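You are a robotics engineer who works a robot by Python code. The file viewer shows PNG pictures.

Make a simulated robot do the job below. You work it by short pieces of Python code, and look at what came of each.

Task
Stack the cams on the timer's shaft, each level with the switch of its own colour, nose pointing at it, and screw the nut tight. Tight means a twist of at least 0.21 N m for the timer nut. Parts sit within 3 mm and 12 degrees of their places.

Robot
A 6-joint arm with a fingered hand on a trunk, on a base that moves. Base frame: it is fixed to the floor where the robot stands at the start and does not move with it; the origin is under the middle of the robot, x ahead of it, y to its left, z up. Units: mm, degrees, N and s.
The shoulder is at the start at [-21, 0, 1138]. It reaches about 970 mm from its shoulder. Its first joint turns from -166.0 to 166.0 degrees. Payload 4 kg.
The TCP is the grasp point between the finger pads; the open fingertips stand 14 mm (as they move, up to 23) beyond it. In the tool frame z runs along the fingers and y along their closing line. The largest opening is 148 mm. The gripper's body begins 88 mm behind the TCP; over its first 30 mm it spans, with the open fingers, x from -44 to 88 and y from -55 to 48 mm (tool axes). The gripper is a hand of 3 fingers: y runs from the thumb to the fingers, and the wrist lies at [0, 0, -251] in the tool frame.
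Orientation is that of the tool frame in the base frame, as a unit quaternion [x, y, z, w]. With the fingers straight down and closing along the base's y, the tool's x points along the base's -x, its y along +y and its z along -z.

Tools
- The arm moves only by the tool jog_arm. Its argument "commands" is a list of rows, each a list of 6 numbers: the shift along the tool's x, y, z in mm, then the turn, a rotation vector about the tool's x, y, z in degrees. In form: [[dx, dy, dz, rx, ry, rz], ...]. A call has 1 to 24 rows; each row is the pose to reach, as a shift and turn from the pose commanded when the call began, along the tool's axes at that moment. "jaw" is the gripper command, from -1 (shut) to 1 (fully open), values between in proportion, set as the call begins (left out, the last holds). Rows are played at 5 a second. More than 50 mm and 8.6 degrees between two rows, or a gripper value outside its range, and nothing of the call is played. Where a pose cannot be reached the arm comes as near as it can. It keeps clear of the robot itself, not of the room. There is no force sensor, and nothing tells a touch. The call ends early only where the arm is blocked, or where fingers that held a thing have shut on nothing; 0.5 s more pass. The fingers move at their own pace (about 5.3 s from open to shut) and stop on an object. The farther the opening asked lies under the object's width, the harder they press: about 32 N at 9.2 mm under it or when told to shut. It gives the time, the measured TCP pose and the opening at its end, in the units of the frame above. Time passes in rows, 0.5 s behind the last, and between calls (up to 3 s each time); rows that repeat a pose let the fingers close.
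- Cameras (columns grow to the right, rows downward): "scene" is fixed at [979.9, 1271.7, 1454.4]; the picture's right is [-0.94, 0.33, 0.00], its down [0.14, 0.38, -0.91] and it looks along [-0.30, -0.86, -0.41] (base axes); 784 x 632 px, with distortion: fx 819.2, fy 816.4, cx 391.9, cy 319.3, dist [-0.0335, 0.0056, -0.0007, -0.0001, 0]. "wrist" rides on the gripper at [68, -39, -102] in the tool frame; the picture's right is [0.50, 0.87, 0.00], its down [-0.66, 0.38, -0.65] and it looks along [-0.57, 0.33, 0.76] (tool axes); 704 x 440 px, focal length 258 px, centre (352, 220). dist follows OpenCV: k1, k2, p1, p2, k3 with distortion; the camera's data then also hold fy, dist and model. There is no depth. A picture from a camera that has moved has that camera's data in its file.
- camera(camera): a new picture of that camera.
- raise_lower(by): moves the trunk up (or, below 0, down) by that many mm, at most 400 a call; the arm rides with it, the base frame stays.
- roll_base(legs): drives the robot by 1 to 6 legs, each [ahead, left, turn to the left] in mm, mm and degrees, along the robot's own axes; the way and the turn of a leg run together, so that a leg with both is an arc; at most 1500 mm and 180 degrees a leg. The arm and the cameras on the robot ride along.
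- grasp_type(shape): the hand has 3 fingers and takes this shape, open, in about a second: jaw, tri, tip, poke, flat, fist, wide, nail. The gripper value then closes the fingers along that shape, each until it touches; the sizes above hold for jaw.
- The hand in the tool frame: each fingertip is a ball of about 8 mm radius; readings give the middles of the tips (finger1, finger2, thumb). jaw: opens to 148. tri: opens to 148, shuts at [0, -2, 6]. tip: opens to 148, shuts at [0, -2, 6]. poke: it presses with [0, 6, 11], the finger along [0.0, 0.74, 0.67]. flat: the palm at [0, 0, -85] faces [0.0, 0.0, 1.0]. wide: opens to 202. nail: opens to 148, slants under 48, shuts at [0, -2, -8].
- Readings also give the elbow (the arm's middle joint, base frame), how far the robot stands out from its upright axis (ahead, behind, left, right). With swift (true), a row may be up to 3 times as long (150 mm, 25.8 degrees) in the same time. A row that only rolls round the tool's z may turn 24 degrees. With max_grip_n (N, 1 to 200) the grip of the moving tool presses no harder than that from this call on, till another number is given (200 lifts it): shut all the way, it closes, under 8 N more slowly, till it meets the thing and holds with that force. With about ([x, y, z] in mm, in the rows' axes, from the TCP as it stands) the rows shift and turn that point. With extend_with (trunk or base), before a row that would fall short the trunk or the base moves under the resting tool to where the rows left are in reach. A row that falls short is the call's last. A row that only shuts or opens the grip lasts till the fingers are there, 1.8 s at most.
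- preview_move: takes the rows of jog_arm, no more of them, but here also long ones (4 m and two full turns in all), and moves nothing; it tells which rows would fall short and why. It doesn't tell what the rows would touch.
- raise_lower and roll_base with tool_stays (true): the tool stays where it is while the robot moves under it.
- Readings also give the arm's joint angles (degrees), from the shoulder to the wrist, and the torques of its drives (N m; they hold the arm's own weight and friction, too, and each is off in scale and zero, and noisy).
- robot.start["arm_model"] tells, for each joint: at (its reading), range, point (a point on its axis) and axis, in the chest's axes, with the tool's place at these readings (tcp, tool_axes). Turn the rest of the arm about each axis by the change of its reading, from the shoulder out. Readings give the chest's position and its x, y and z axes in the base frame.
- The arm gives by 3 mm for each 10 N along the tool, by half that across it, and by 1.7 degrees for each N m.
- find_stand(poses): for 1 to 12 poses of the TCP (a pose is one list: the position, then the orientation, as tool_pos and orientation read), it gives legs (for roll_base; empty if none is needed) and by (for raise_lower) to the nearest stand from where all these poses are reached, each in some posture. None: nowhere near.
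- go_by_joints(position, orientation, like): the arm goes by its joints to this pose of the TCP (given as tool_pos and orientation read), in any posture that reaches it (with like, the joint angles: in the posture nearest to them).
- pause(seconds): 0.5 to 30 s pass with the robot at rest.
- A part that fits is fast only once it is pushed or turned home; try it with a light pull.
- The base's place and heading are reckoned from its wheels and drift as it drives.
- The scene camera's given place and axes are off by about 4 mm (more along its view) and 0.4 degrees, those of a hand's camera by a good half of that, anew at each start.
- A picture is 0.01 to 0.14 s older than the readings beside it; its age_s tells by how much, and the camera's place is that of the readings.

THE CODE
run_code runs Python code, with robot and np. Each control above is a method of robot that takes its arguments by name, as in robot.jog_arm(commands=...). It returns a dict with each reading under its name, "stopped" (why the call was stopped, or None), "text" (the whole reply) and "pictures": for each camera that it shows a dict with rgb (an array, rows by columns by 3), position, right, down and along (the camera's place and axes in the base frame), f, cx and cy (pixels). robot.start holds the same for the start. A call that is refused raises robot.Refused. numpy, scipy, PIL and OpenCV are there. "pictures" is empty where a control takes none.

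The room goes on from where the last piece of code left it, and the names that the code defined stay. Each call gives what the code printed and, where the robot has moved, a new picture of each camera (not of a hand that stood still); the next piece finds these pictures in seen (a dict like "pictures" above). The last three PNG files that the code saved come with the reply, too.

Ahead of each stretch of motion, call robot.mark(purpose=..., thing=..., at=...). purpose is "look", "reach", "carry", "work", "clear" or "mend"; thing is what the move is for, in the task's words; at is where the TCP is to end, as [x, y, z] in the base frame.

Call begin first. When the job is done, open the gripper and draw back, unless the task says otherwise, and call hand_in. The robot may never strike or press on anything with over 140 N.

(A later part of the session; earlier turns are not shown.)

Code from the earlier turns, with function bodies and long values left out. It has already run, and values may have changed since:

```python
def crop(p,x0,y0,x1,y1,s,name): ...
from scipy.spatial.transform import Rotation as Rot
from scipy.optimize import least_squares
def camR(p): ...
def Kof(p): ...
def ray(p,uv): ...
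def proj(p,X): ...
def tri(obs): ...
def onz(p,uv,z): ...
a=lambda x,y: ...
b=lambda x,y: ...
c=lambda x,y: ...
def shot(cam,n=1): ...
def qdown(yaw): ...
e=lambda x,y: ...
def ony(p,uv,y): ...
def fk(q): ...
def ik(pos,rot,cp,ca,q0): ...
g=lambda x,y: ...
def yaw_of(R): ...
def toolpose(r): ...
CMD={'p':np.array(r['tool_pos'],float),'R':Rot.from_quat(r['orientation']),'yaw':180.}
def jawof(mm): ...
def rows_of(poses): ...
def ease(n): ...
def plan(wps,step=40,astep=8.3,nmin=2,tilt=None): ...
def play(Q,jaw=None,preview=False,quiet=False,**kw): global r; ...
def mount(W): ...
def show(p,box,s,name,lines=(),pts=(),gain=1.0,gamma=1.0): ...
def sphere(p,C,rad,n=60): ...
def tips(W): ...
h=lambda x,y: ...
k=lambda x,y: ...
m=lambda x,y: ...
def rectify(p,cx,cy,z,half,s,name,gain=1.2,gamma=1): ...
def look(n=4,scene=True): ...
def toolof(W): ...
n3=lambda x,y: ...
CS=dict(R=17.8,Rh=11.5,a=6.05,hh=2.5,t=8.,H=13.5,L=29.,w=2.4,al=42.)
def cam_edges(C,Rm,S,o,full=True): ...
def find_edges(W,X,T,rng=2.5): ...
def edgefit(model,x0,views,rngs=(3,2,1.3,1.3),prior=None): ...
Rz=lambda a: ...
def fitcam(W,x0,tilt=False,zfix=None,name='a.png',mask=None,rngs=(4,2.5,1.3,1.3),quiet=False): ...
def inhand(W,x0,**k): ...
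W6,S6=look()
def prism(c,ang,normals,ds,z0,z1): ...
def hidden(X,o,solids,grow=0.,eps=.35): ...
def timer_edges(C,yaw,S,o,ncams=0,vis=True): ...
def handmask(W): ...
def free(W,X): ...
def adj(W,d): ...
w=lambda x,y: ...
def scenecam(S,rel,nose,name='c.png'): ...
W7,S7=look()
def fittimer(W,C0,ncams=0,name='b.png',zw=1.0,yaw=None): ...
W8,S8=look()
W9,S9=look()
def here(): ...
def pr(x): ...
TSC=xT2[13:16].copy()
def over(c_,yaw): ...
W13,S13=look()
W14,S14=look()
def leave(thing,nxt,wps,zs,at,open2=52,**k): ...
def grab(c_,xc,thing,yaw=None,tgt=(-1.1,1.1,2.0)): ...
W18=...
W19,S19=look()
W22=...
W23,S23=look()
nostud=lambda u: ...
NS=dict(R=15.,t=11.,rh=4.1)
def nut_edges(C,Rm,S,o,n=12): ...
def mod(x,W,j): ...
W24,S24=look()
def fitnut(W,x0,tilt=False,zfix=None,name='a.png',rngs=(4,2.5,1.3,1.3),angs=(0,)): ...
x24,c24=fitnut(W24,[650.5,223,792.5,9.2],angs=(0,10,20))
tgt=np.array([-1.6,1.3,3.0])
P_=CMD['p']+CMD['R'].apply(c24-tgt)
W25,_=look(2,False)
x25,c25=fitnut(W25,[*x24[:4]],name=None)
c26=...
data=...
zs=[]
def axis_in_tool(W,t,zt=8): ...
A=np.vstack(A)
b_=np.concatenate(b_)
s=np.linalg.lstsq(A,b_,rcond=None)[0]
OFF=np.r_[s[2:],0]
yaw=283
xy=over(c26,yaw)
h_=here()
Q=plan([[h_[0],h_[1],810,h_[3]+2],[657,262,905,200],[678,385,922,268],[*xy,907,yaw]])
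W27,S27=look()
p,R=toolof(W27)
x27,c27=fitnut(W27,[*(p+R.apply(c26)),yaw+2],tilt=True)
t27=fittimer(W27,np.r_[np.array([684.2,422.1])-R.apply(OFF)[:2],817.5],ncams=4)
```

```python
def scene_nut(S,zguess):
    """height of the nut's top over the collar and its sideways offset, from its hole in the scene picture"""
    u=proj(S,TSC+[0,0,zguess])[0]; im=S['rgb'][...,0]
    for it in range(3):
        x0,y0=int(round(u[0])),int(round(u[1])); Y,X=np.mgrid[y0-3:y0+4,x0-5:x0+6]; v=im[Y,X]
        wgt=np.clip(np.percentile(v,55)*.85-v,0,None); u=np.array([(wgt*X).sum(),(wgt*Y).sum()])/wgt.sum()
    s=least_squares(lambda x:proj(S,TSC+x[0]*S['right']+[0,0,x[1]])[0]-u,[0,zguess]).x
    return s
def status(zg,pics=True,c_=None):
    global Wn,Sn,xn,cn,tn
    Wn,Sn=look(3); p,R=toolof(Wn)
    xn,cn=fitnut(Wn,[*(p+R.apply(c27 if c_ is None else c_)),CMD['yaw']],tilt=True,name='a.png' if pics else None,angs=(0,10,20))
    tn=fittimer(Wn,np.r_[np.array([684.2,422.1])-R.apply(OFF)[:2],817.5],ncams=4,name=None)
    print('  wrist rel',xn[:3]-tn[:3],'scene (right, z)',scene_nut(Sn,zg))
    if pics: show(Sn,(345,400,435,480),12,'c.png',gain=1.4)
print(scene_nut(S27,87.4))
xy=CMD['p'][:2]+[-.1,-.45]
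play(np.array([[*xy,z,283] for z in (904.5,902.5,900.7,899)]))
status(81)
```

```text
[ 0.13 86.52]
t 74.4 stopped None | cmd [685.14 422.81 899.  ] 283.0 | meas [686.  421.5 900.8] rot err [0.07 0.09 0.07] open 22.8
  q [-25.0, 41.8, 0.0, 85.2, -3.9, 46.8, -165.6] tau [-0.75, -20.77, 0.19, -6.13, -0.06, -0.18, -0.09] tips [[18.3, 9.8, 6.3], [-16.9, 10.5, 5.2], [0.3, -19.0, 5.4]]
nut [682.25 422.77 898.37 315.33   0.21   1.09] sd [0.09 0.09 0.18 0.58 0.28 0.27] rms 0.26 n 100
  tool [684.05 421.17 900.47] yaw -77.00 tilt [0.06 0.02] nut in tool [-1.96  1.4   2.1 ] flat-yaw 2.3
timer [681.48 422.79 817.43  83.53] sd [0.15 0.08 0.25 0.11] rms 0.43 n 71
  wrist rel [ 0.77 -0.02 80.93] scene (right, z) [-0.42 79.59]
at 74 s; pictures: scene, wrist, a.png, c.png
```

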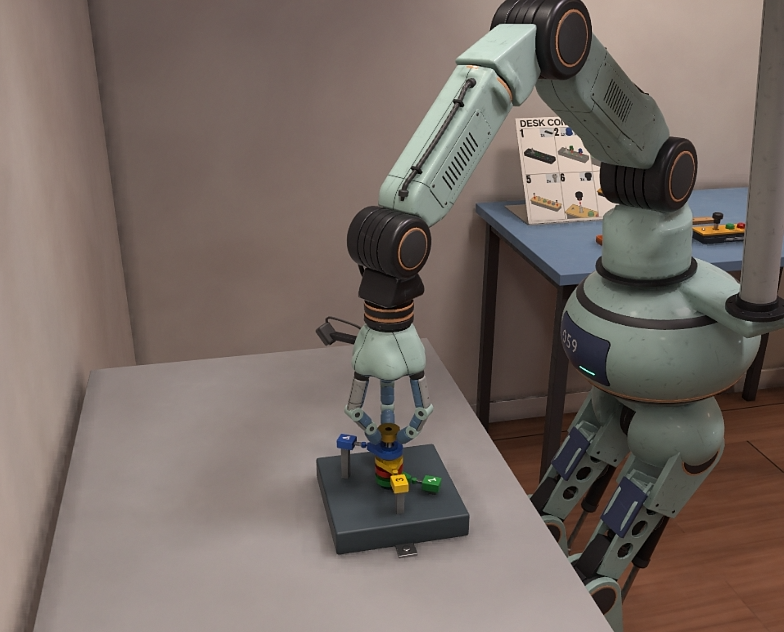

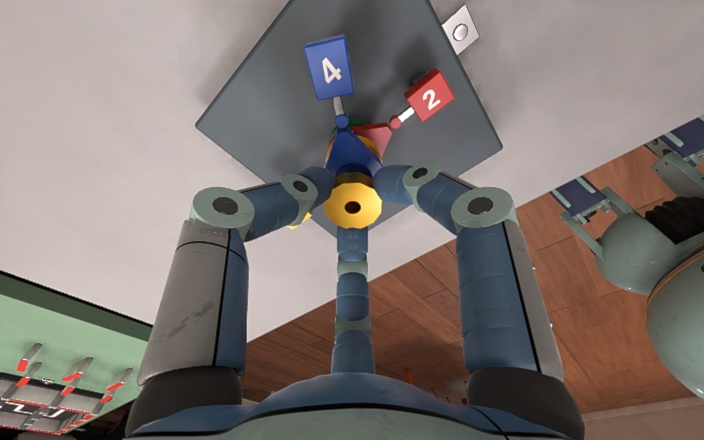

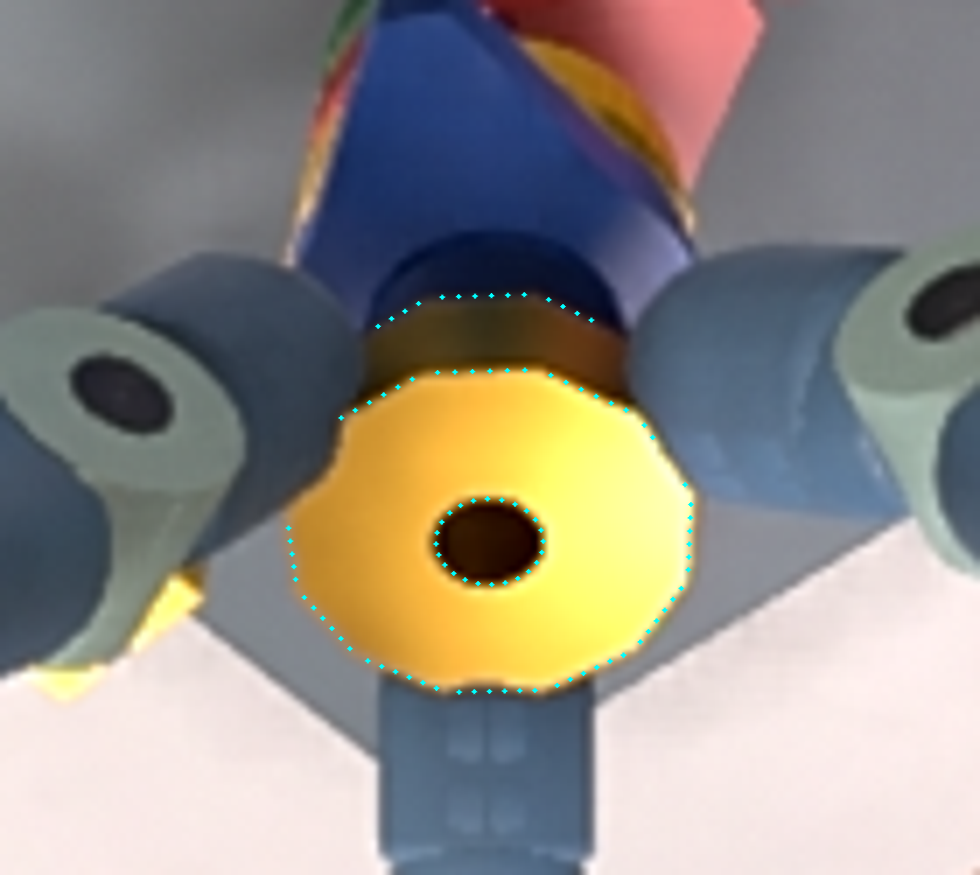

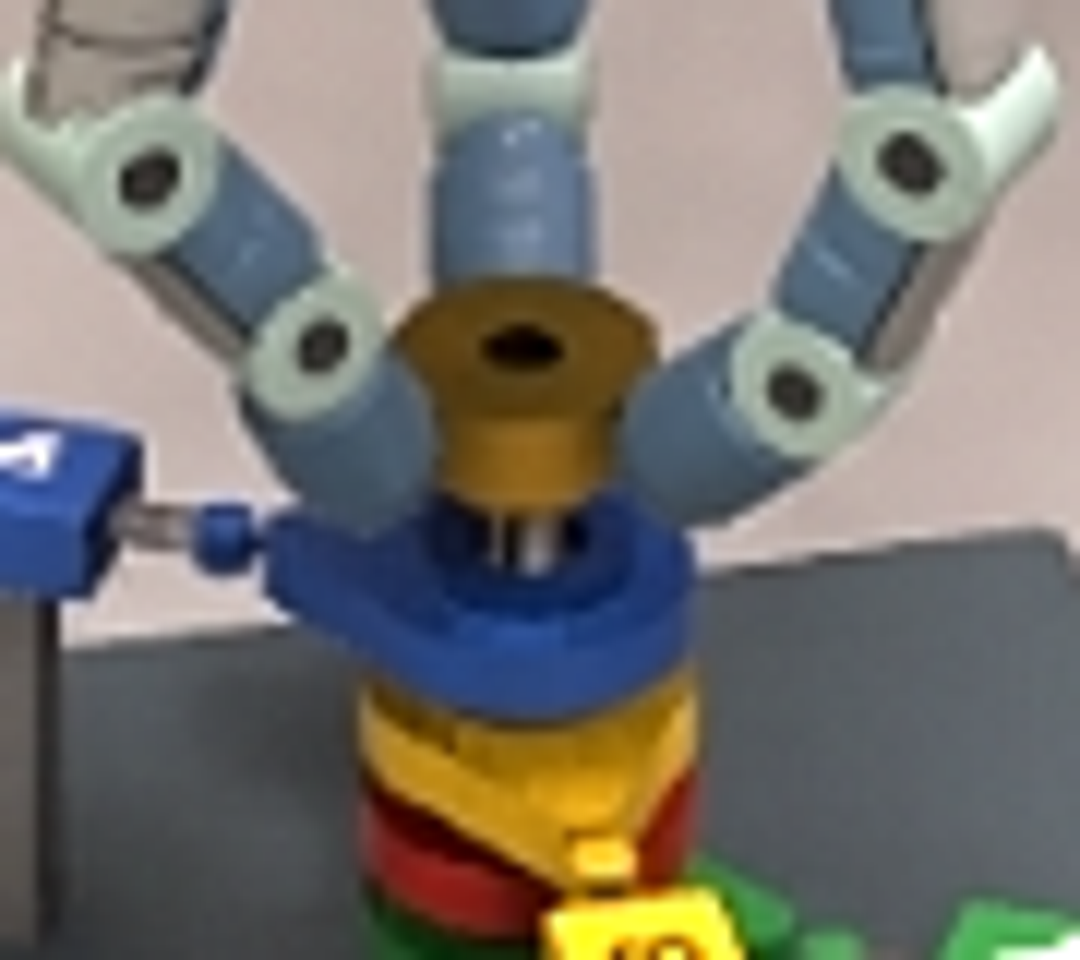

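```python
xy=CMD['p'][:2]+[-.5,0.1]
play(np.array([[*xy,z,283] for z in (897.5,896)]))
status(78)
```

```text
t 75.2 stopped None | cmd [684.64 422.91 896.  ] 283.0 | meas [685.7 420.9 897.1] rot err [0.   0.   0.07] open 22.8
  q [-25.0, 42.1, 0.0, 85.3, -3.9, 46.5, -165.6] tau [-0.88, -22.4, 0.12, -6.8, -0.14, -0.56, -0.06] tips [[18.3, 9.8, 6.3], [-16.9, 10.5, 5.2], [0.3, -19.0, 5.4]]
nut [682.8  423.37 893.33 315.29   0.02   1.18] sd [0.09 0.09 0.17 0.55 0.27 0.27] rms 0.25 n 100
  tool [684.63 421.83 895.35] yaw -77.01 tilt [ 0.1  -0.06] nut in tool [-1.91  1.44  2.01] flat-yaw 2.3
timer [682.25 423.47 815.9   83.66] sd [0.19 0.1  0.37 0.13] rms 0.47 n 69
  wrist rel [ 0.55 -0.1  77.44] scene (right, z) [-0.18 76.28]
at 75 s; pictures: scene, wrist, a.png, c.png
```

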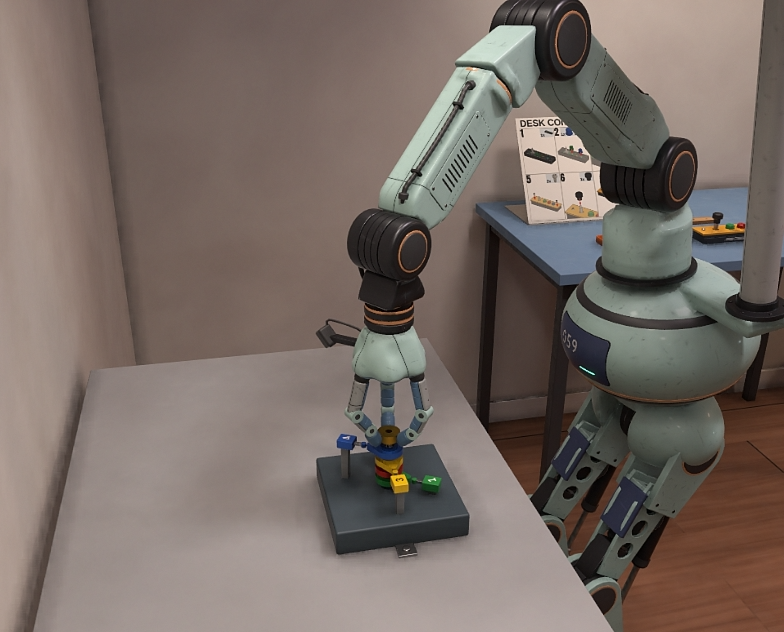

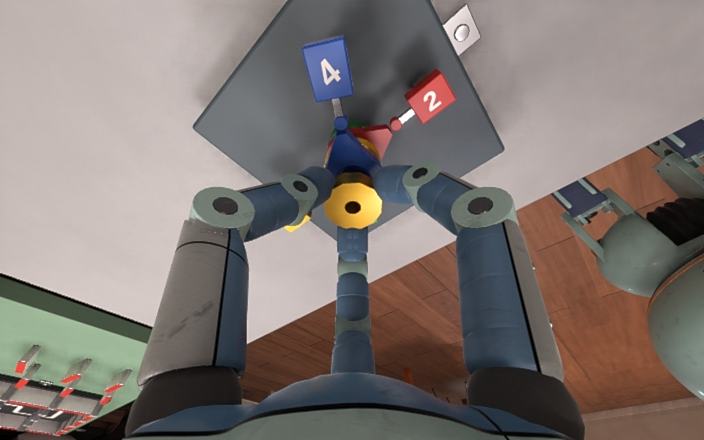

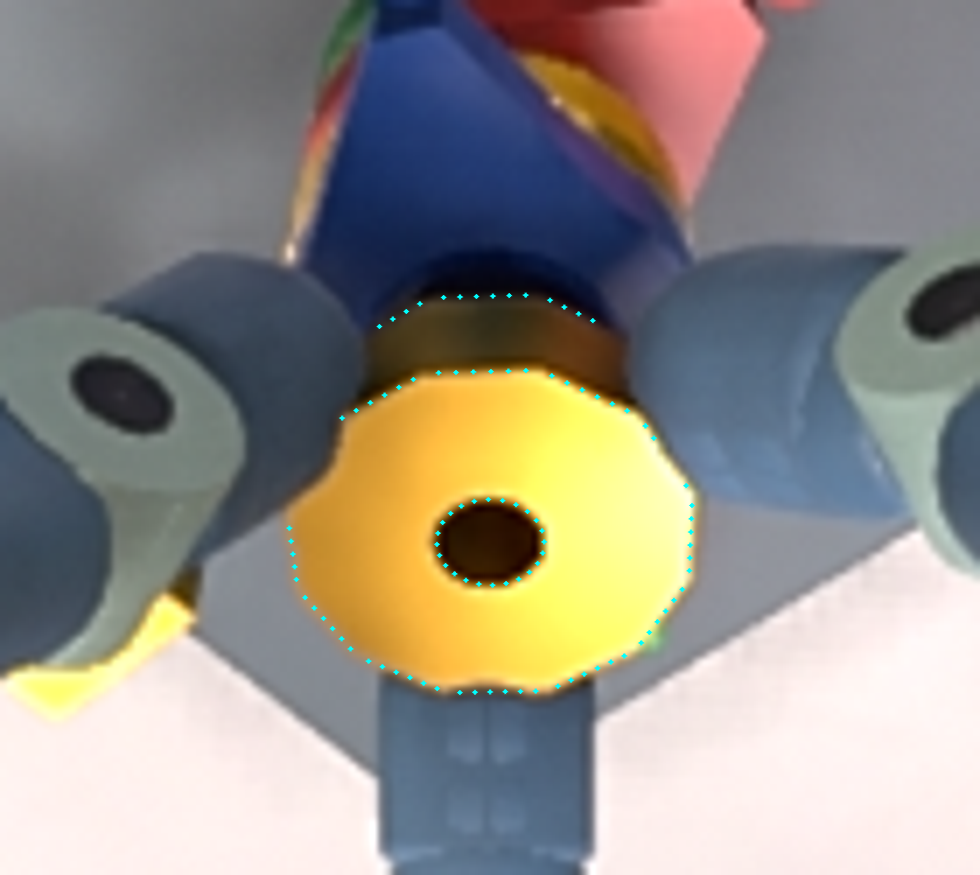

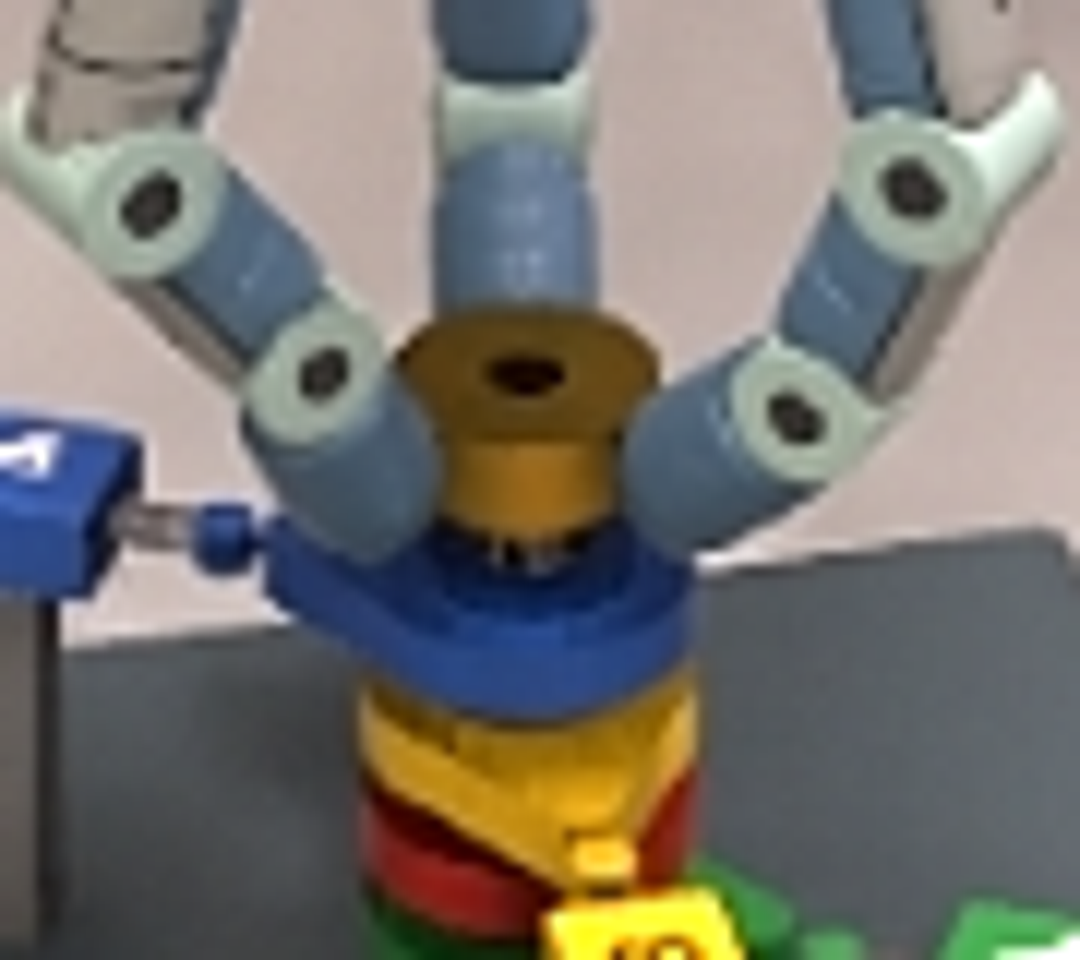

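```python
xy=CMD['p'][:2]+[.3,0.0]
play(np.array([[*xy,z,283] for z in (894.3,892.7)]))
status(74)
```

```text
t 76.1 stopped None | cmd [684.94 422.91 892.7 ] 283.0 | meas [684.5 421.  894.7] rot err [ 0.02 -0.16 -0.09] open 23.3
  q [-25.0, 42.1, 0.0, 85.4, -4.0, 46.3, -165.5] tau [-0.72, -19.26, 0.12, -5.02, -0.09, -0.29, -0.06] tips [[18.3, 9.8, 6.3], [-16.9, 10.5, 5.2], [0.3, -19.0, 5.4]]
nut [683.22 424.18 893.41 315.4    0.03   0.68] sd [0.08 0.08 0.15 0.48 0.24 0.23] rms 0.22 n 100
  tool [685.08 422.71 894.78] yaw -77.16 tilt [0.15 0.02] nut in tool [-1.84  1.48  1.36] flat-yaw 2.6
timer [682.72 424.55 816.23  83.71] sd [0.12 0.07 0.27 0.08] rms 0.44 n 71
  wrist rel [ 0.51 -0.38 77.18] scene (right, z) [ 0.3  75.81]
at 76 s; pictures: scene, wrist, a.png, c.png
```

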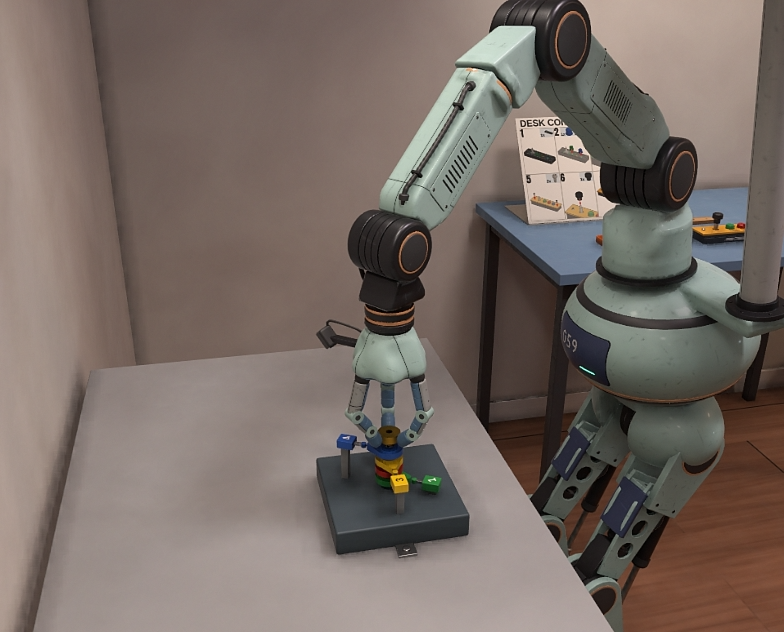

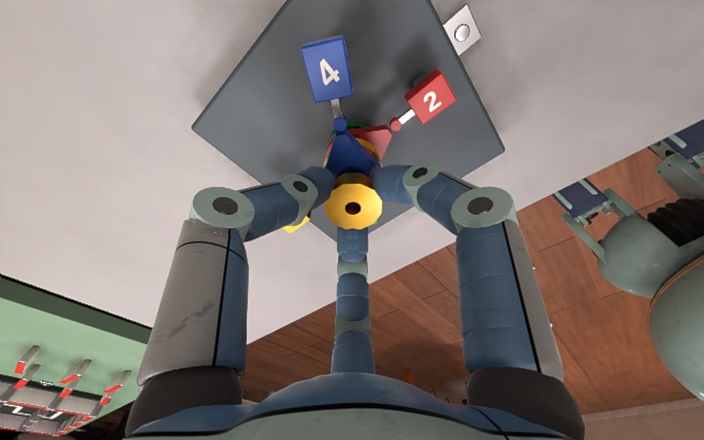

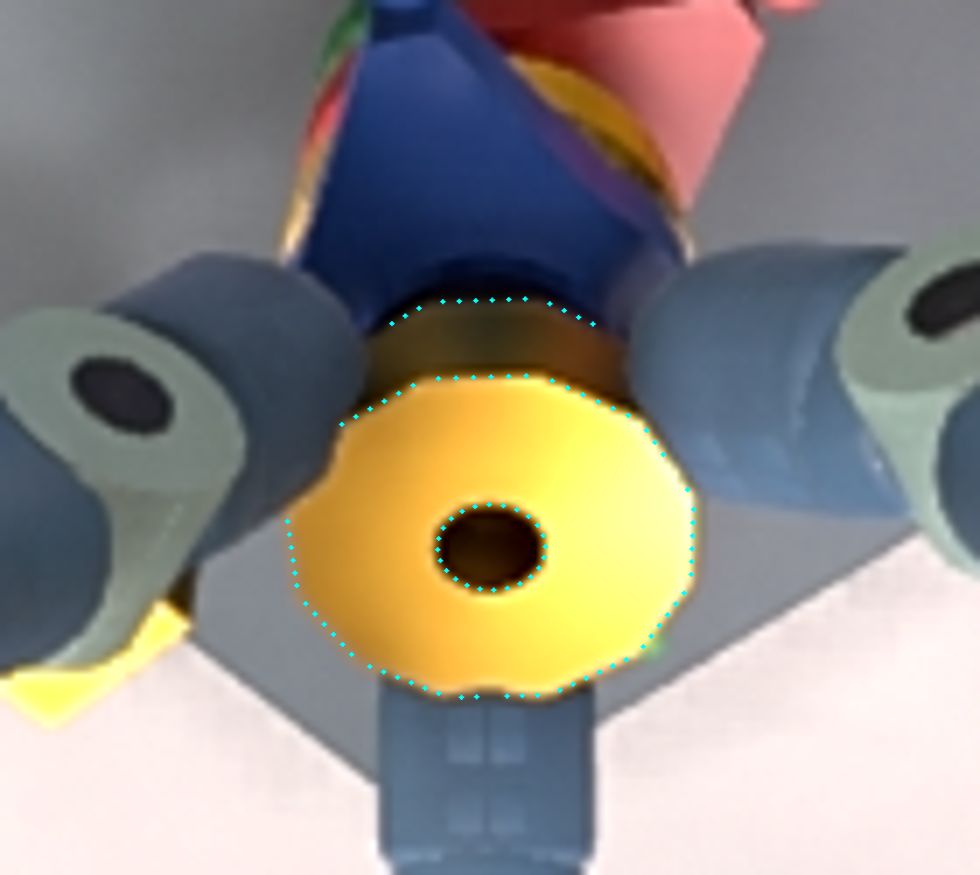

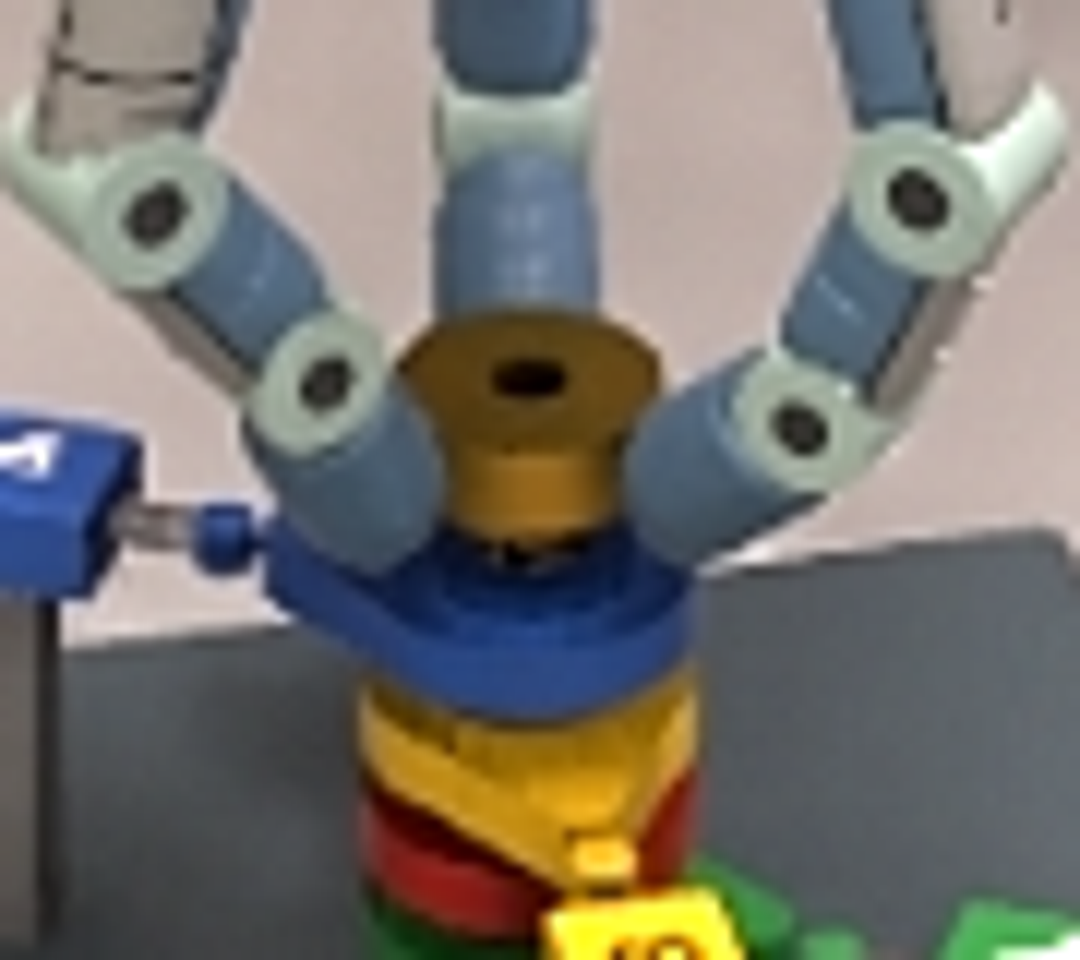

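```python
AX=np.array([684.8,423.0])
def turn(y1,z1,amax=23,**k):
    h_=np.array(here()); n=1
    while np.diff(np.r_[0,ease2(n)]).max()*abs(y1-h_[3])>amax: n+=1
    Q=h_+np.outer(ease2(n),np.array([*AX,z1,y1])-h_)
    return play(Q,**k)
def ease2(n):
    w=np.ones(n)
    if n>2: w[0]=w[-1]=.5
    return np.cumsum(w)/w.sum()
robot.mark(purpose="work",thing="timer nut",at=[684.8,423.0,891.4])
try:
    turn(-47,891.4)
    status(74.5)
except robot.Refused as ex: print('refused',ex)
```

```text
t 79.7 stopped None | cmd [684.8 423.  891.4] -47.0 | meas [685.8 422.  894.4] rot err [ 0.12 -0.3  -0.03] open 24.4
  q [-25.0, 42.1, 0.0, 85.7, -4.0, 45.7, 164.5] tau [-0.74, -18.32, 0.15, -4.38, -0.13, -0.09, -0.07] tips [[16.6, 9.8, 5.9], [-17.0, 8.9, 4.9], [0.3, -19.0, 5.4]]
nut [682.54 421.82 892.14 -43.89   0.22   0.19] sd [0.15 0.06 0.23 0.72 0.4  0.32] rms 0.31 n 96
  tool [684.63 421.15 892.94] yaw -46.98 tilt [0.41 0.18] nut in tool [-1.91  1.08  0.79] flat-yaw 3.1
timer [682.72 421.96 818.04  82.82] sd [0.2  0.08 0.34 0.11] rms 0.36 n 50
  wrist rel [-0.18 -0.15 74.1 ] scene (right, z) [-0.14 74.15]
at 80 s; pictures: scene, wrist, a.png, c.png
```

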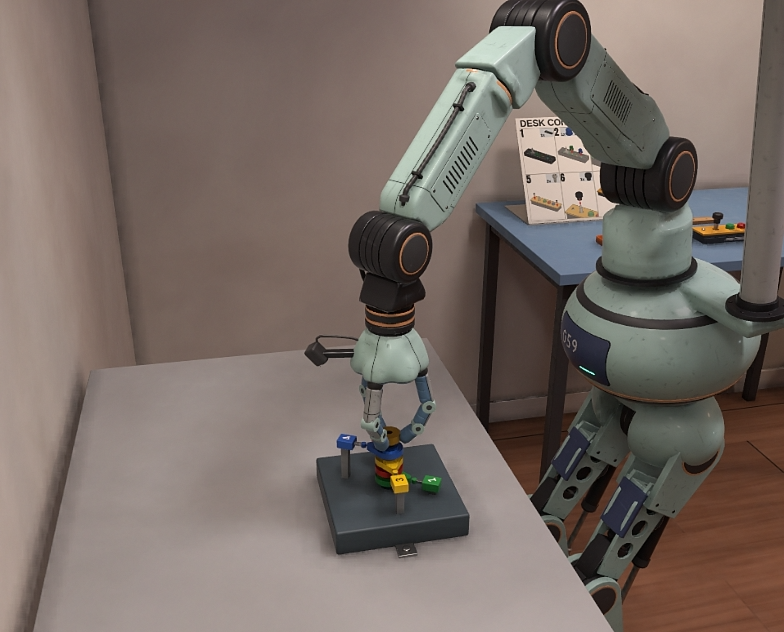

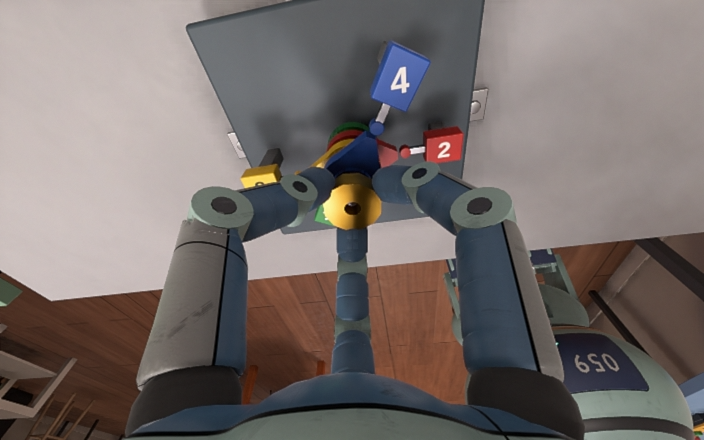

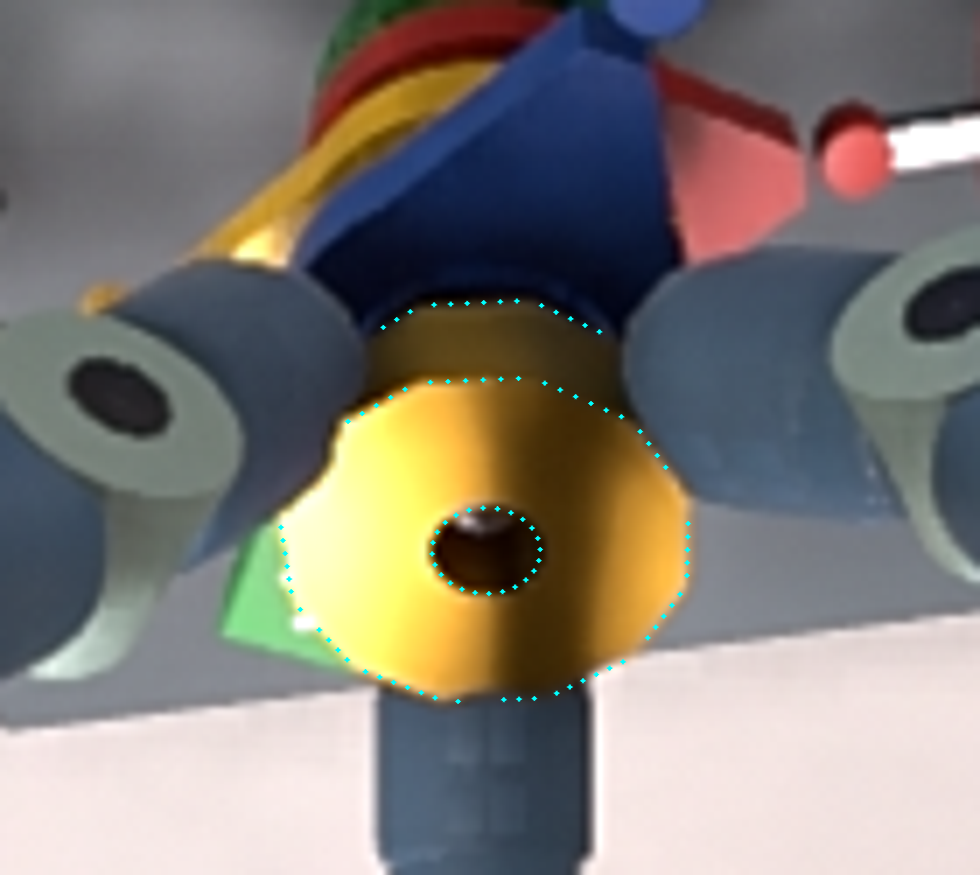

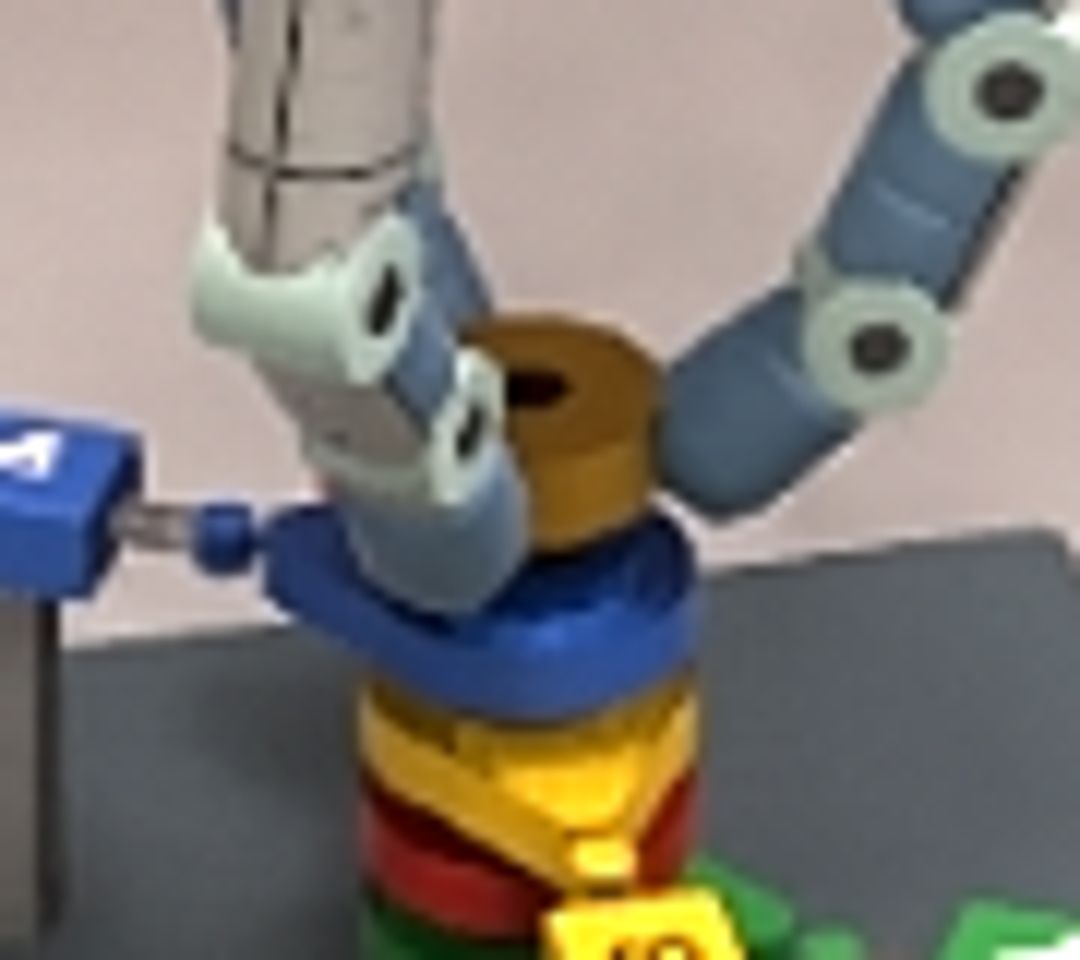

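```python
def stroke(y1,z1,jaw,amax=23.5,hold=True,**k):
    h_=np.array(here()); n=1
    while np.diff(np.r_[0,ease2(n)]).max()*abs(y1-h_[3])>amax: n+=1
    Q=h_+np.outer(ease2(n),np.array([*AX,z1,y1])-h_)
    if hold: Q=np.r_[[h_],Q]
    return play(Q,jaw=jaw,**k)
robot.mark(purpose="work",thing="timer nut",at=[684.8,423.0,894.7])
stroke(285,894.7,jawof(39))
status(74.5,pics=False)
ok=np.hypot(*(xn[:2]-tn[:2]))<1.5 and abs(cn[2]-2.5)<2
if ok:
    robot.mark(purpose="work",thing="timer nut",at=[684.8,423.0,893])
    stroke(-47,893.0,-1)
    status(73.5)
```

```text
t 84.1 stopped None | cmd [684.8 423.  894.7] 285.0 | meas [684.9 422.6 895.7] rot err [0.05 0.25 0.27] open 40.4
  q [-25.0, 42.2, 0.0, 85.3, -3.9, 46.6, -167.8] tau [-1.15, -21.23, 0.19, -5.76, -0.09, -0.19, -0.06] tips [[24.8, 14.4, 5.4], [-23.4, 14.0, 4.7], [-0.6, -27.8, 6.4]]
nut [682.3  423.63 892.19 287.6    0.86   0.88] sd [0.07 0.06 0.13 0.42 0.2  0.23] rms 0.21 n 118
  tool [684.28 422.31 894.8 ] yaw -74.68 tilt [-0.16 -0.06] nut in tool [-1.8   1.56  2.61] flat-yaw 2.3
timer [682.12 423.77 816.9   85.46] sd [0.23 0.14 0.51 0.14] rms 0.62 n 71
  wrist rel [ 0.18 -0.13 75.29] scene (right, z) [ 0.31 74.65]
t 88.8 stopped None | cmd [684.8 423.  893. ] -47.0 | meas [686.3 421.7 894.3] rot err [ 0.21 -0.09 -0.03] open 25.1
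  q [-24.9, 42.2, 0.0, 85.5, -3.8, 45.9, 164.4] tau [-0.8, -20.32, 0.17, -5.69, -0.05, 0.21, -0.1] tips [[16.0, 9.7, 5.6], [-17.9, 10.5, 6.3], [0.0, -19.9, 5.1]]
nut [682.06 422.84 892.43 -45.64   0.37   0.04] sd [0.16 0.07 0.24 0.86 0.51 0.42] rms 0.31 n 87
  tool [684.94 422.08 894.18] yaw -47.17 tilt [0.15 0.17] nut in tool [-2.52  1.6   1.74] flat-yaw 1.5
timer [682.49 423.02 819.96  83.73] sd [0.27 0.12 0.54 0.14] rms 0.46 n 48
  wrist rel [-0.43 -0.18 72.47] scene (right, z) [-1.01 73.14]
at 89 s; pictures: scene, wrist, a.png, c.png
```

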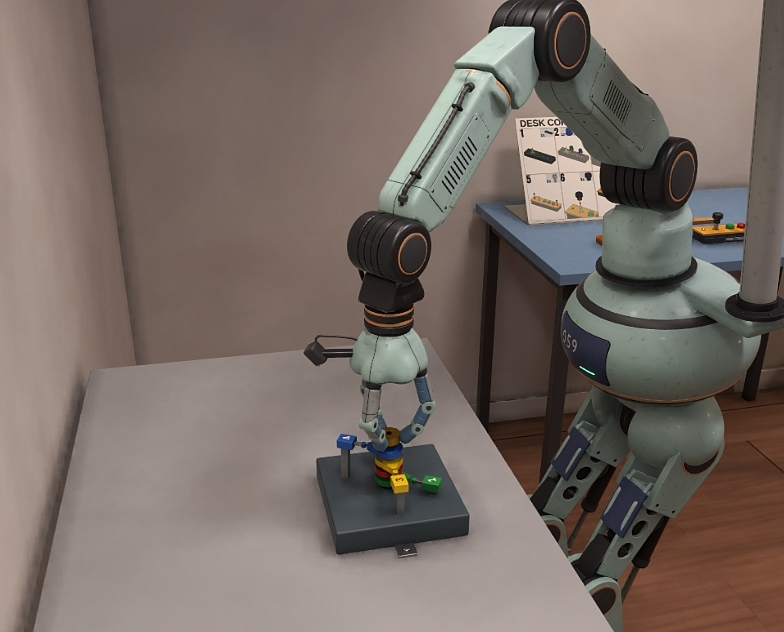

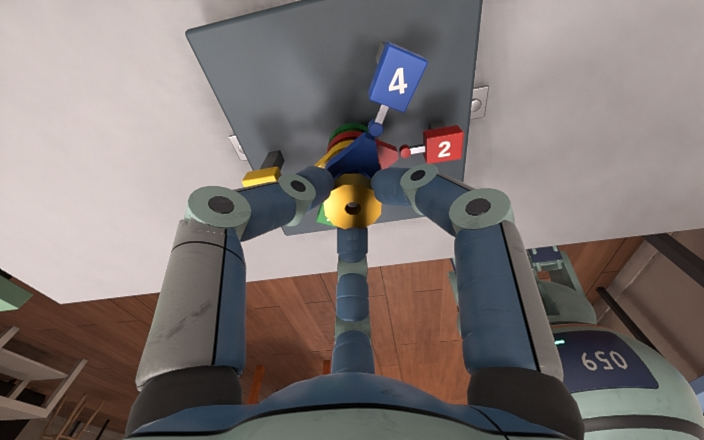

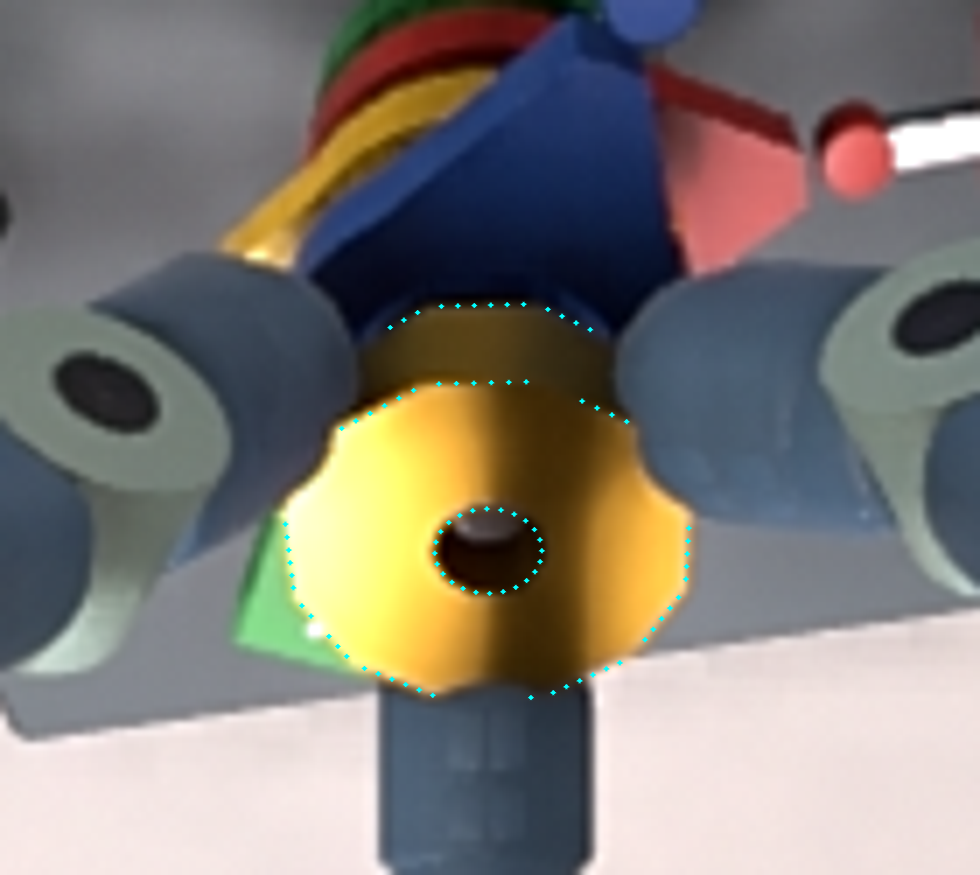

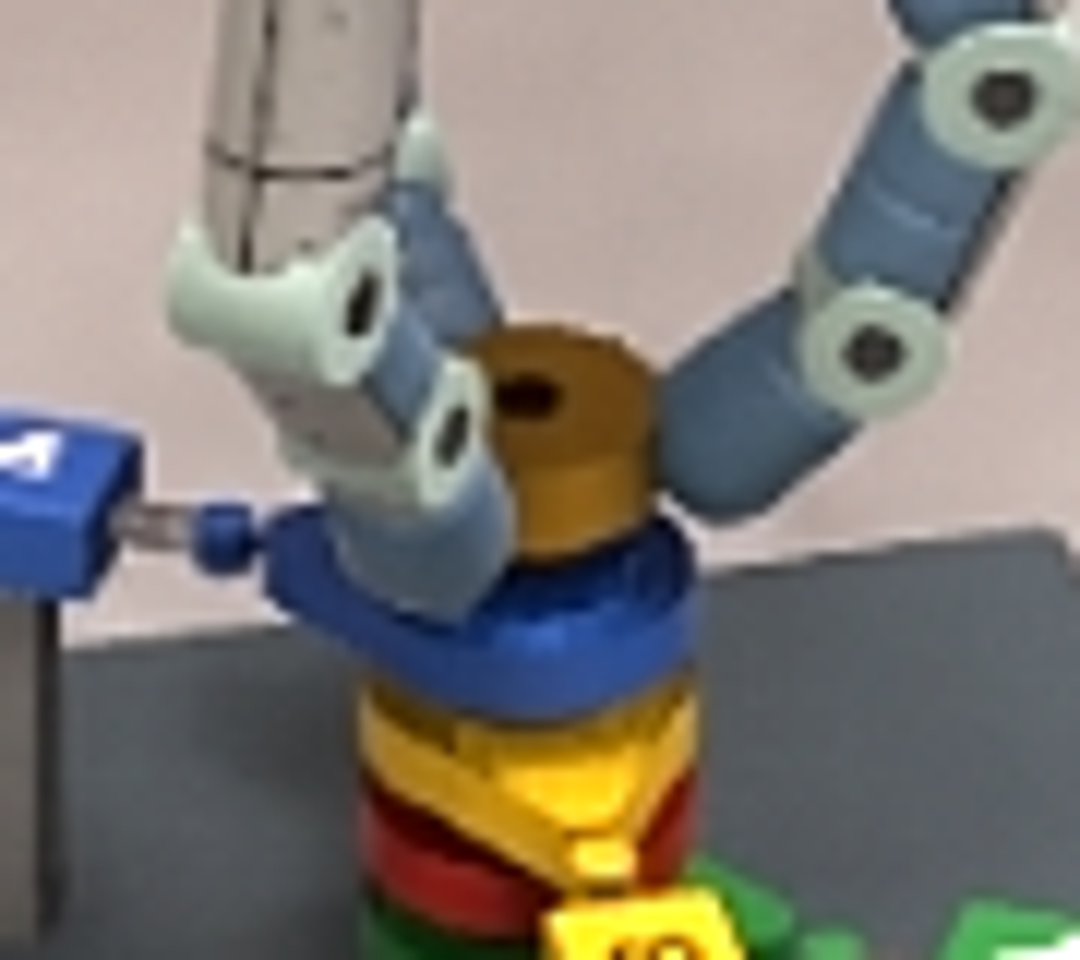

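```python
def cycle(zc,zg,y1=-47,pics=True):
    robot.mark(purpose="work",thing="timer nut",at=[*map(float,AX),zc])
    stroke(285,zc,jawof(39))
    status(zg,pics=False)
    assert np.hypot(*(xn[:2]-tn[:2]))<1.5 and abs(cn[2]-2.5)<2
    z1=zc-(285-y1)/360*1.25-.3
    robot.mark(purpose="work",thing="timer nut",at=[*map(float,AX),z1])
    stroke(y1,z1,-1)
    status(zg-1.1,pics=pics)
AX=np.array([684.6,423.0])
cycle(893.6,73.5)
def mod(x,W,j):
    X,T,V=cam_edges(TSC+x[0]*S24['right']+[0,0,x[1]],Rz(x[2]),CS,S24['position'],full=False); V[:36]=False; return X,T,V
print(edgefit(mod,[0,56,324],[S24],rngs=(2,1.3,1.3))[:3])
```

```text
t 93.2 stopped None | cmd [684.6 423.  893.6] 285.0 | meas [684.3 421.5 895.9] rot err [ 0.09 -0.07  0.27] open 39.2
  q [-24.9, 42.1, 0.0, 85.6, -3.8, 46.0, -168.0] tau [-0.87, -20.34, 0.17, -6.16, 0.04, -0.04, -0.05] tips [[24.0, 15.1, 5.5], [-24.5, 14.3, 6.0], [0.5, -27.7, 5.7]]
nut [681.47 423.45 890.13 286.56   0.98   0.92] sd [0.07 0.07 0.15 0.49 0.25 0.22] rms 0.25 n 124
  tool [683.7  421.37 893.22] yaw -74.73 tilt [0.05 0.18] nut in tool [-2.58  1.61  3.1 ] flat-yaw 1.3
timer [681.05 423.62 815.59  85.71] sd [0.22 0.12 0.44 0.13] rms 0.65 n 65
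  wrist rel [ 0.43 -0.17 74.53] scene (right, z) [ 0.21 73.57]
t 97.9 stopped None | cmd [684.6  423.   892.15] -47.0 | meas [685.4 422.2 893.3] rot err [ 0.26  0.01 -0.03] open 23.7
  q [-24.9, 42.3, 0.0, 85.5, -3.7, 46.0, 164.3] tau [-0.92, -21.11, 0.17, -5.83, -0.18, -0.12, -0.1] tips [[17.2, 9.5, 5.7], [-17.9, 9.0, 6.0], [-0.1, -19.7, 6.0]]
nut [682.49 422.25 890.82 -47.28  -0.26   0.03] sd [0.2  0.08 0.29 1.   0.54 0.43] rms 0.37 n 87
  tool [684.26 421.86 892.8 ] yaw -47.11 tilt [0.06 0.2 ] nut in tool [-1.49  1.03  1.99] flat-yaw -0.2
timer [682.75 422.44 819.12  83.88] sd [0.18 0.08 0.35 0.09] rms 0.35 n 51
  wrist rel [-0.26 -0.19 71.69] scene (right, z) [-0.99 71.68]
(array([ -0.09,  56.09, 324.12]), array([0.08, 0.06, 0.5 ]), np.float64(0.25736946316087395))
at 98 s; pictures: scene, wrist, a.png, c.png
```

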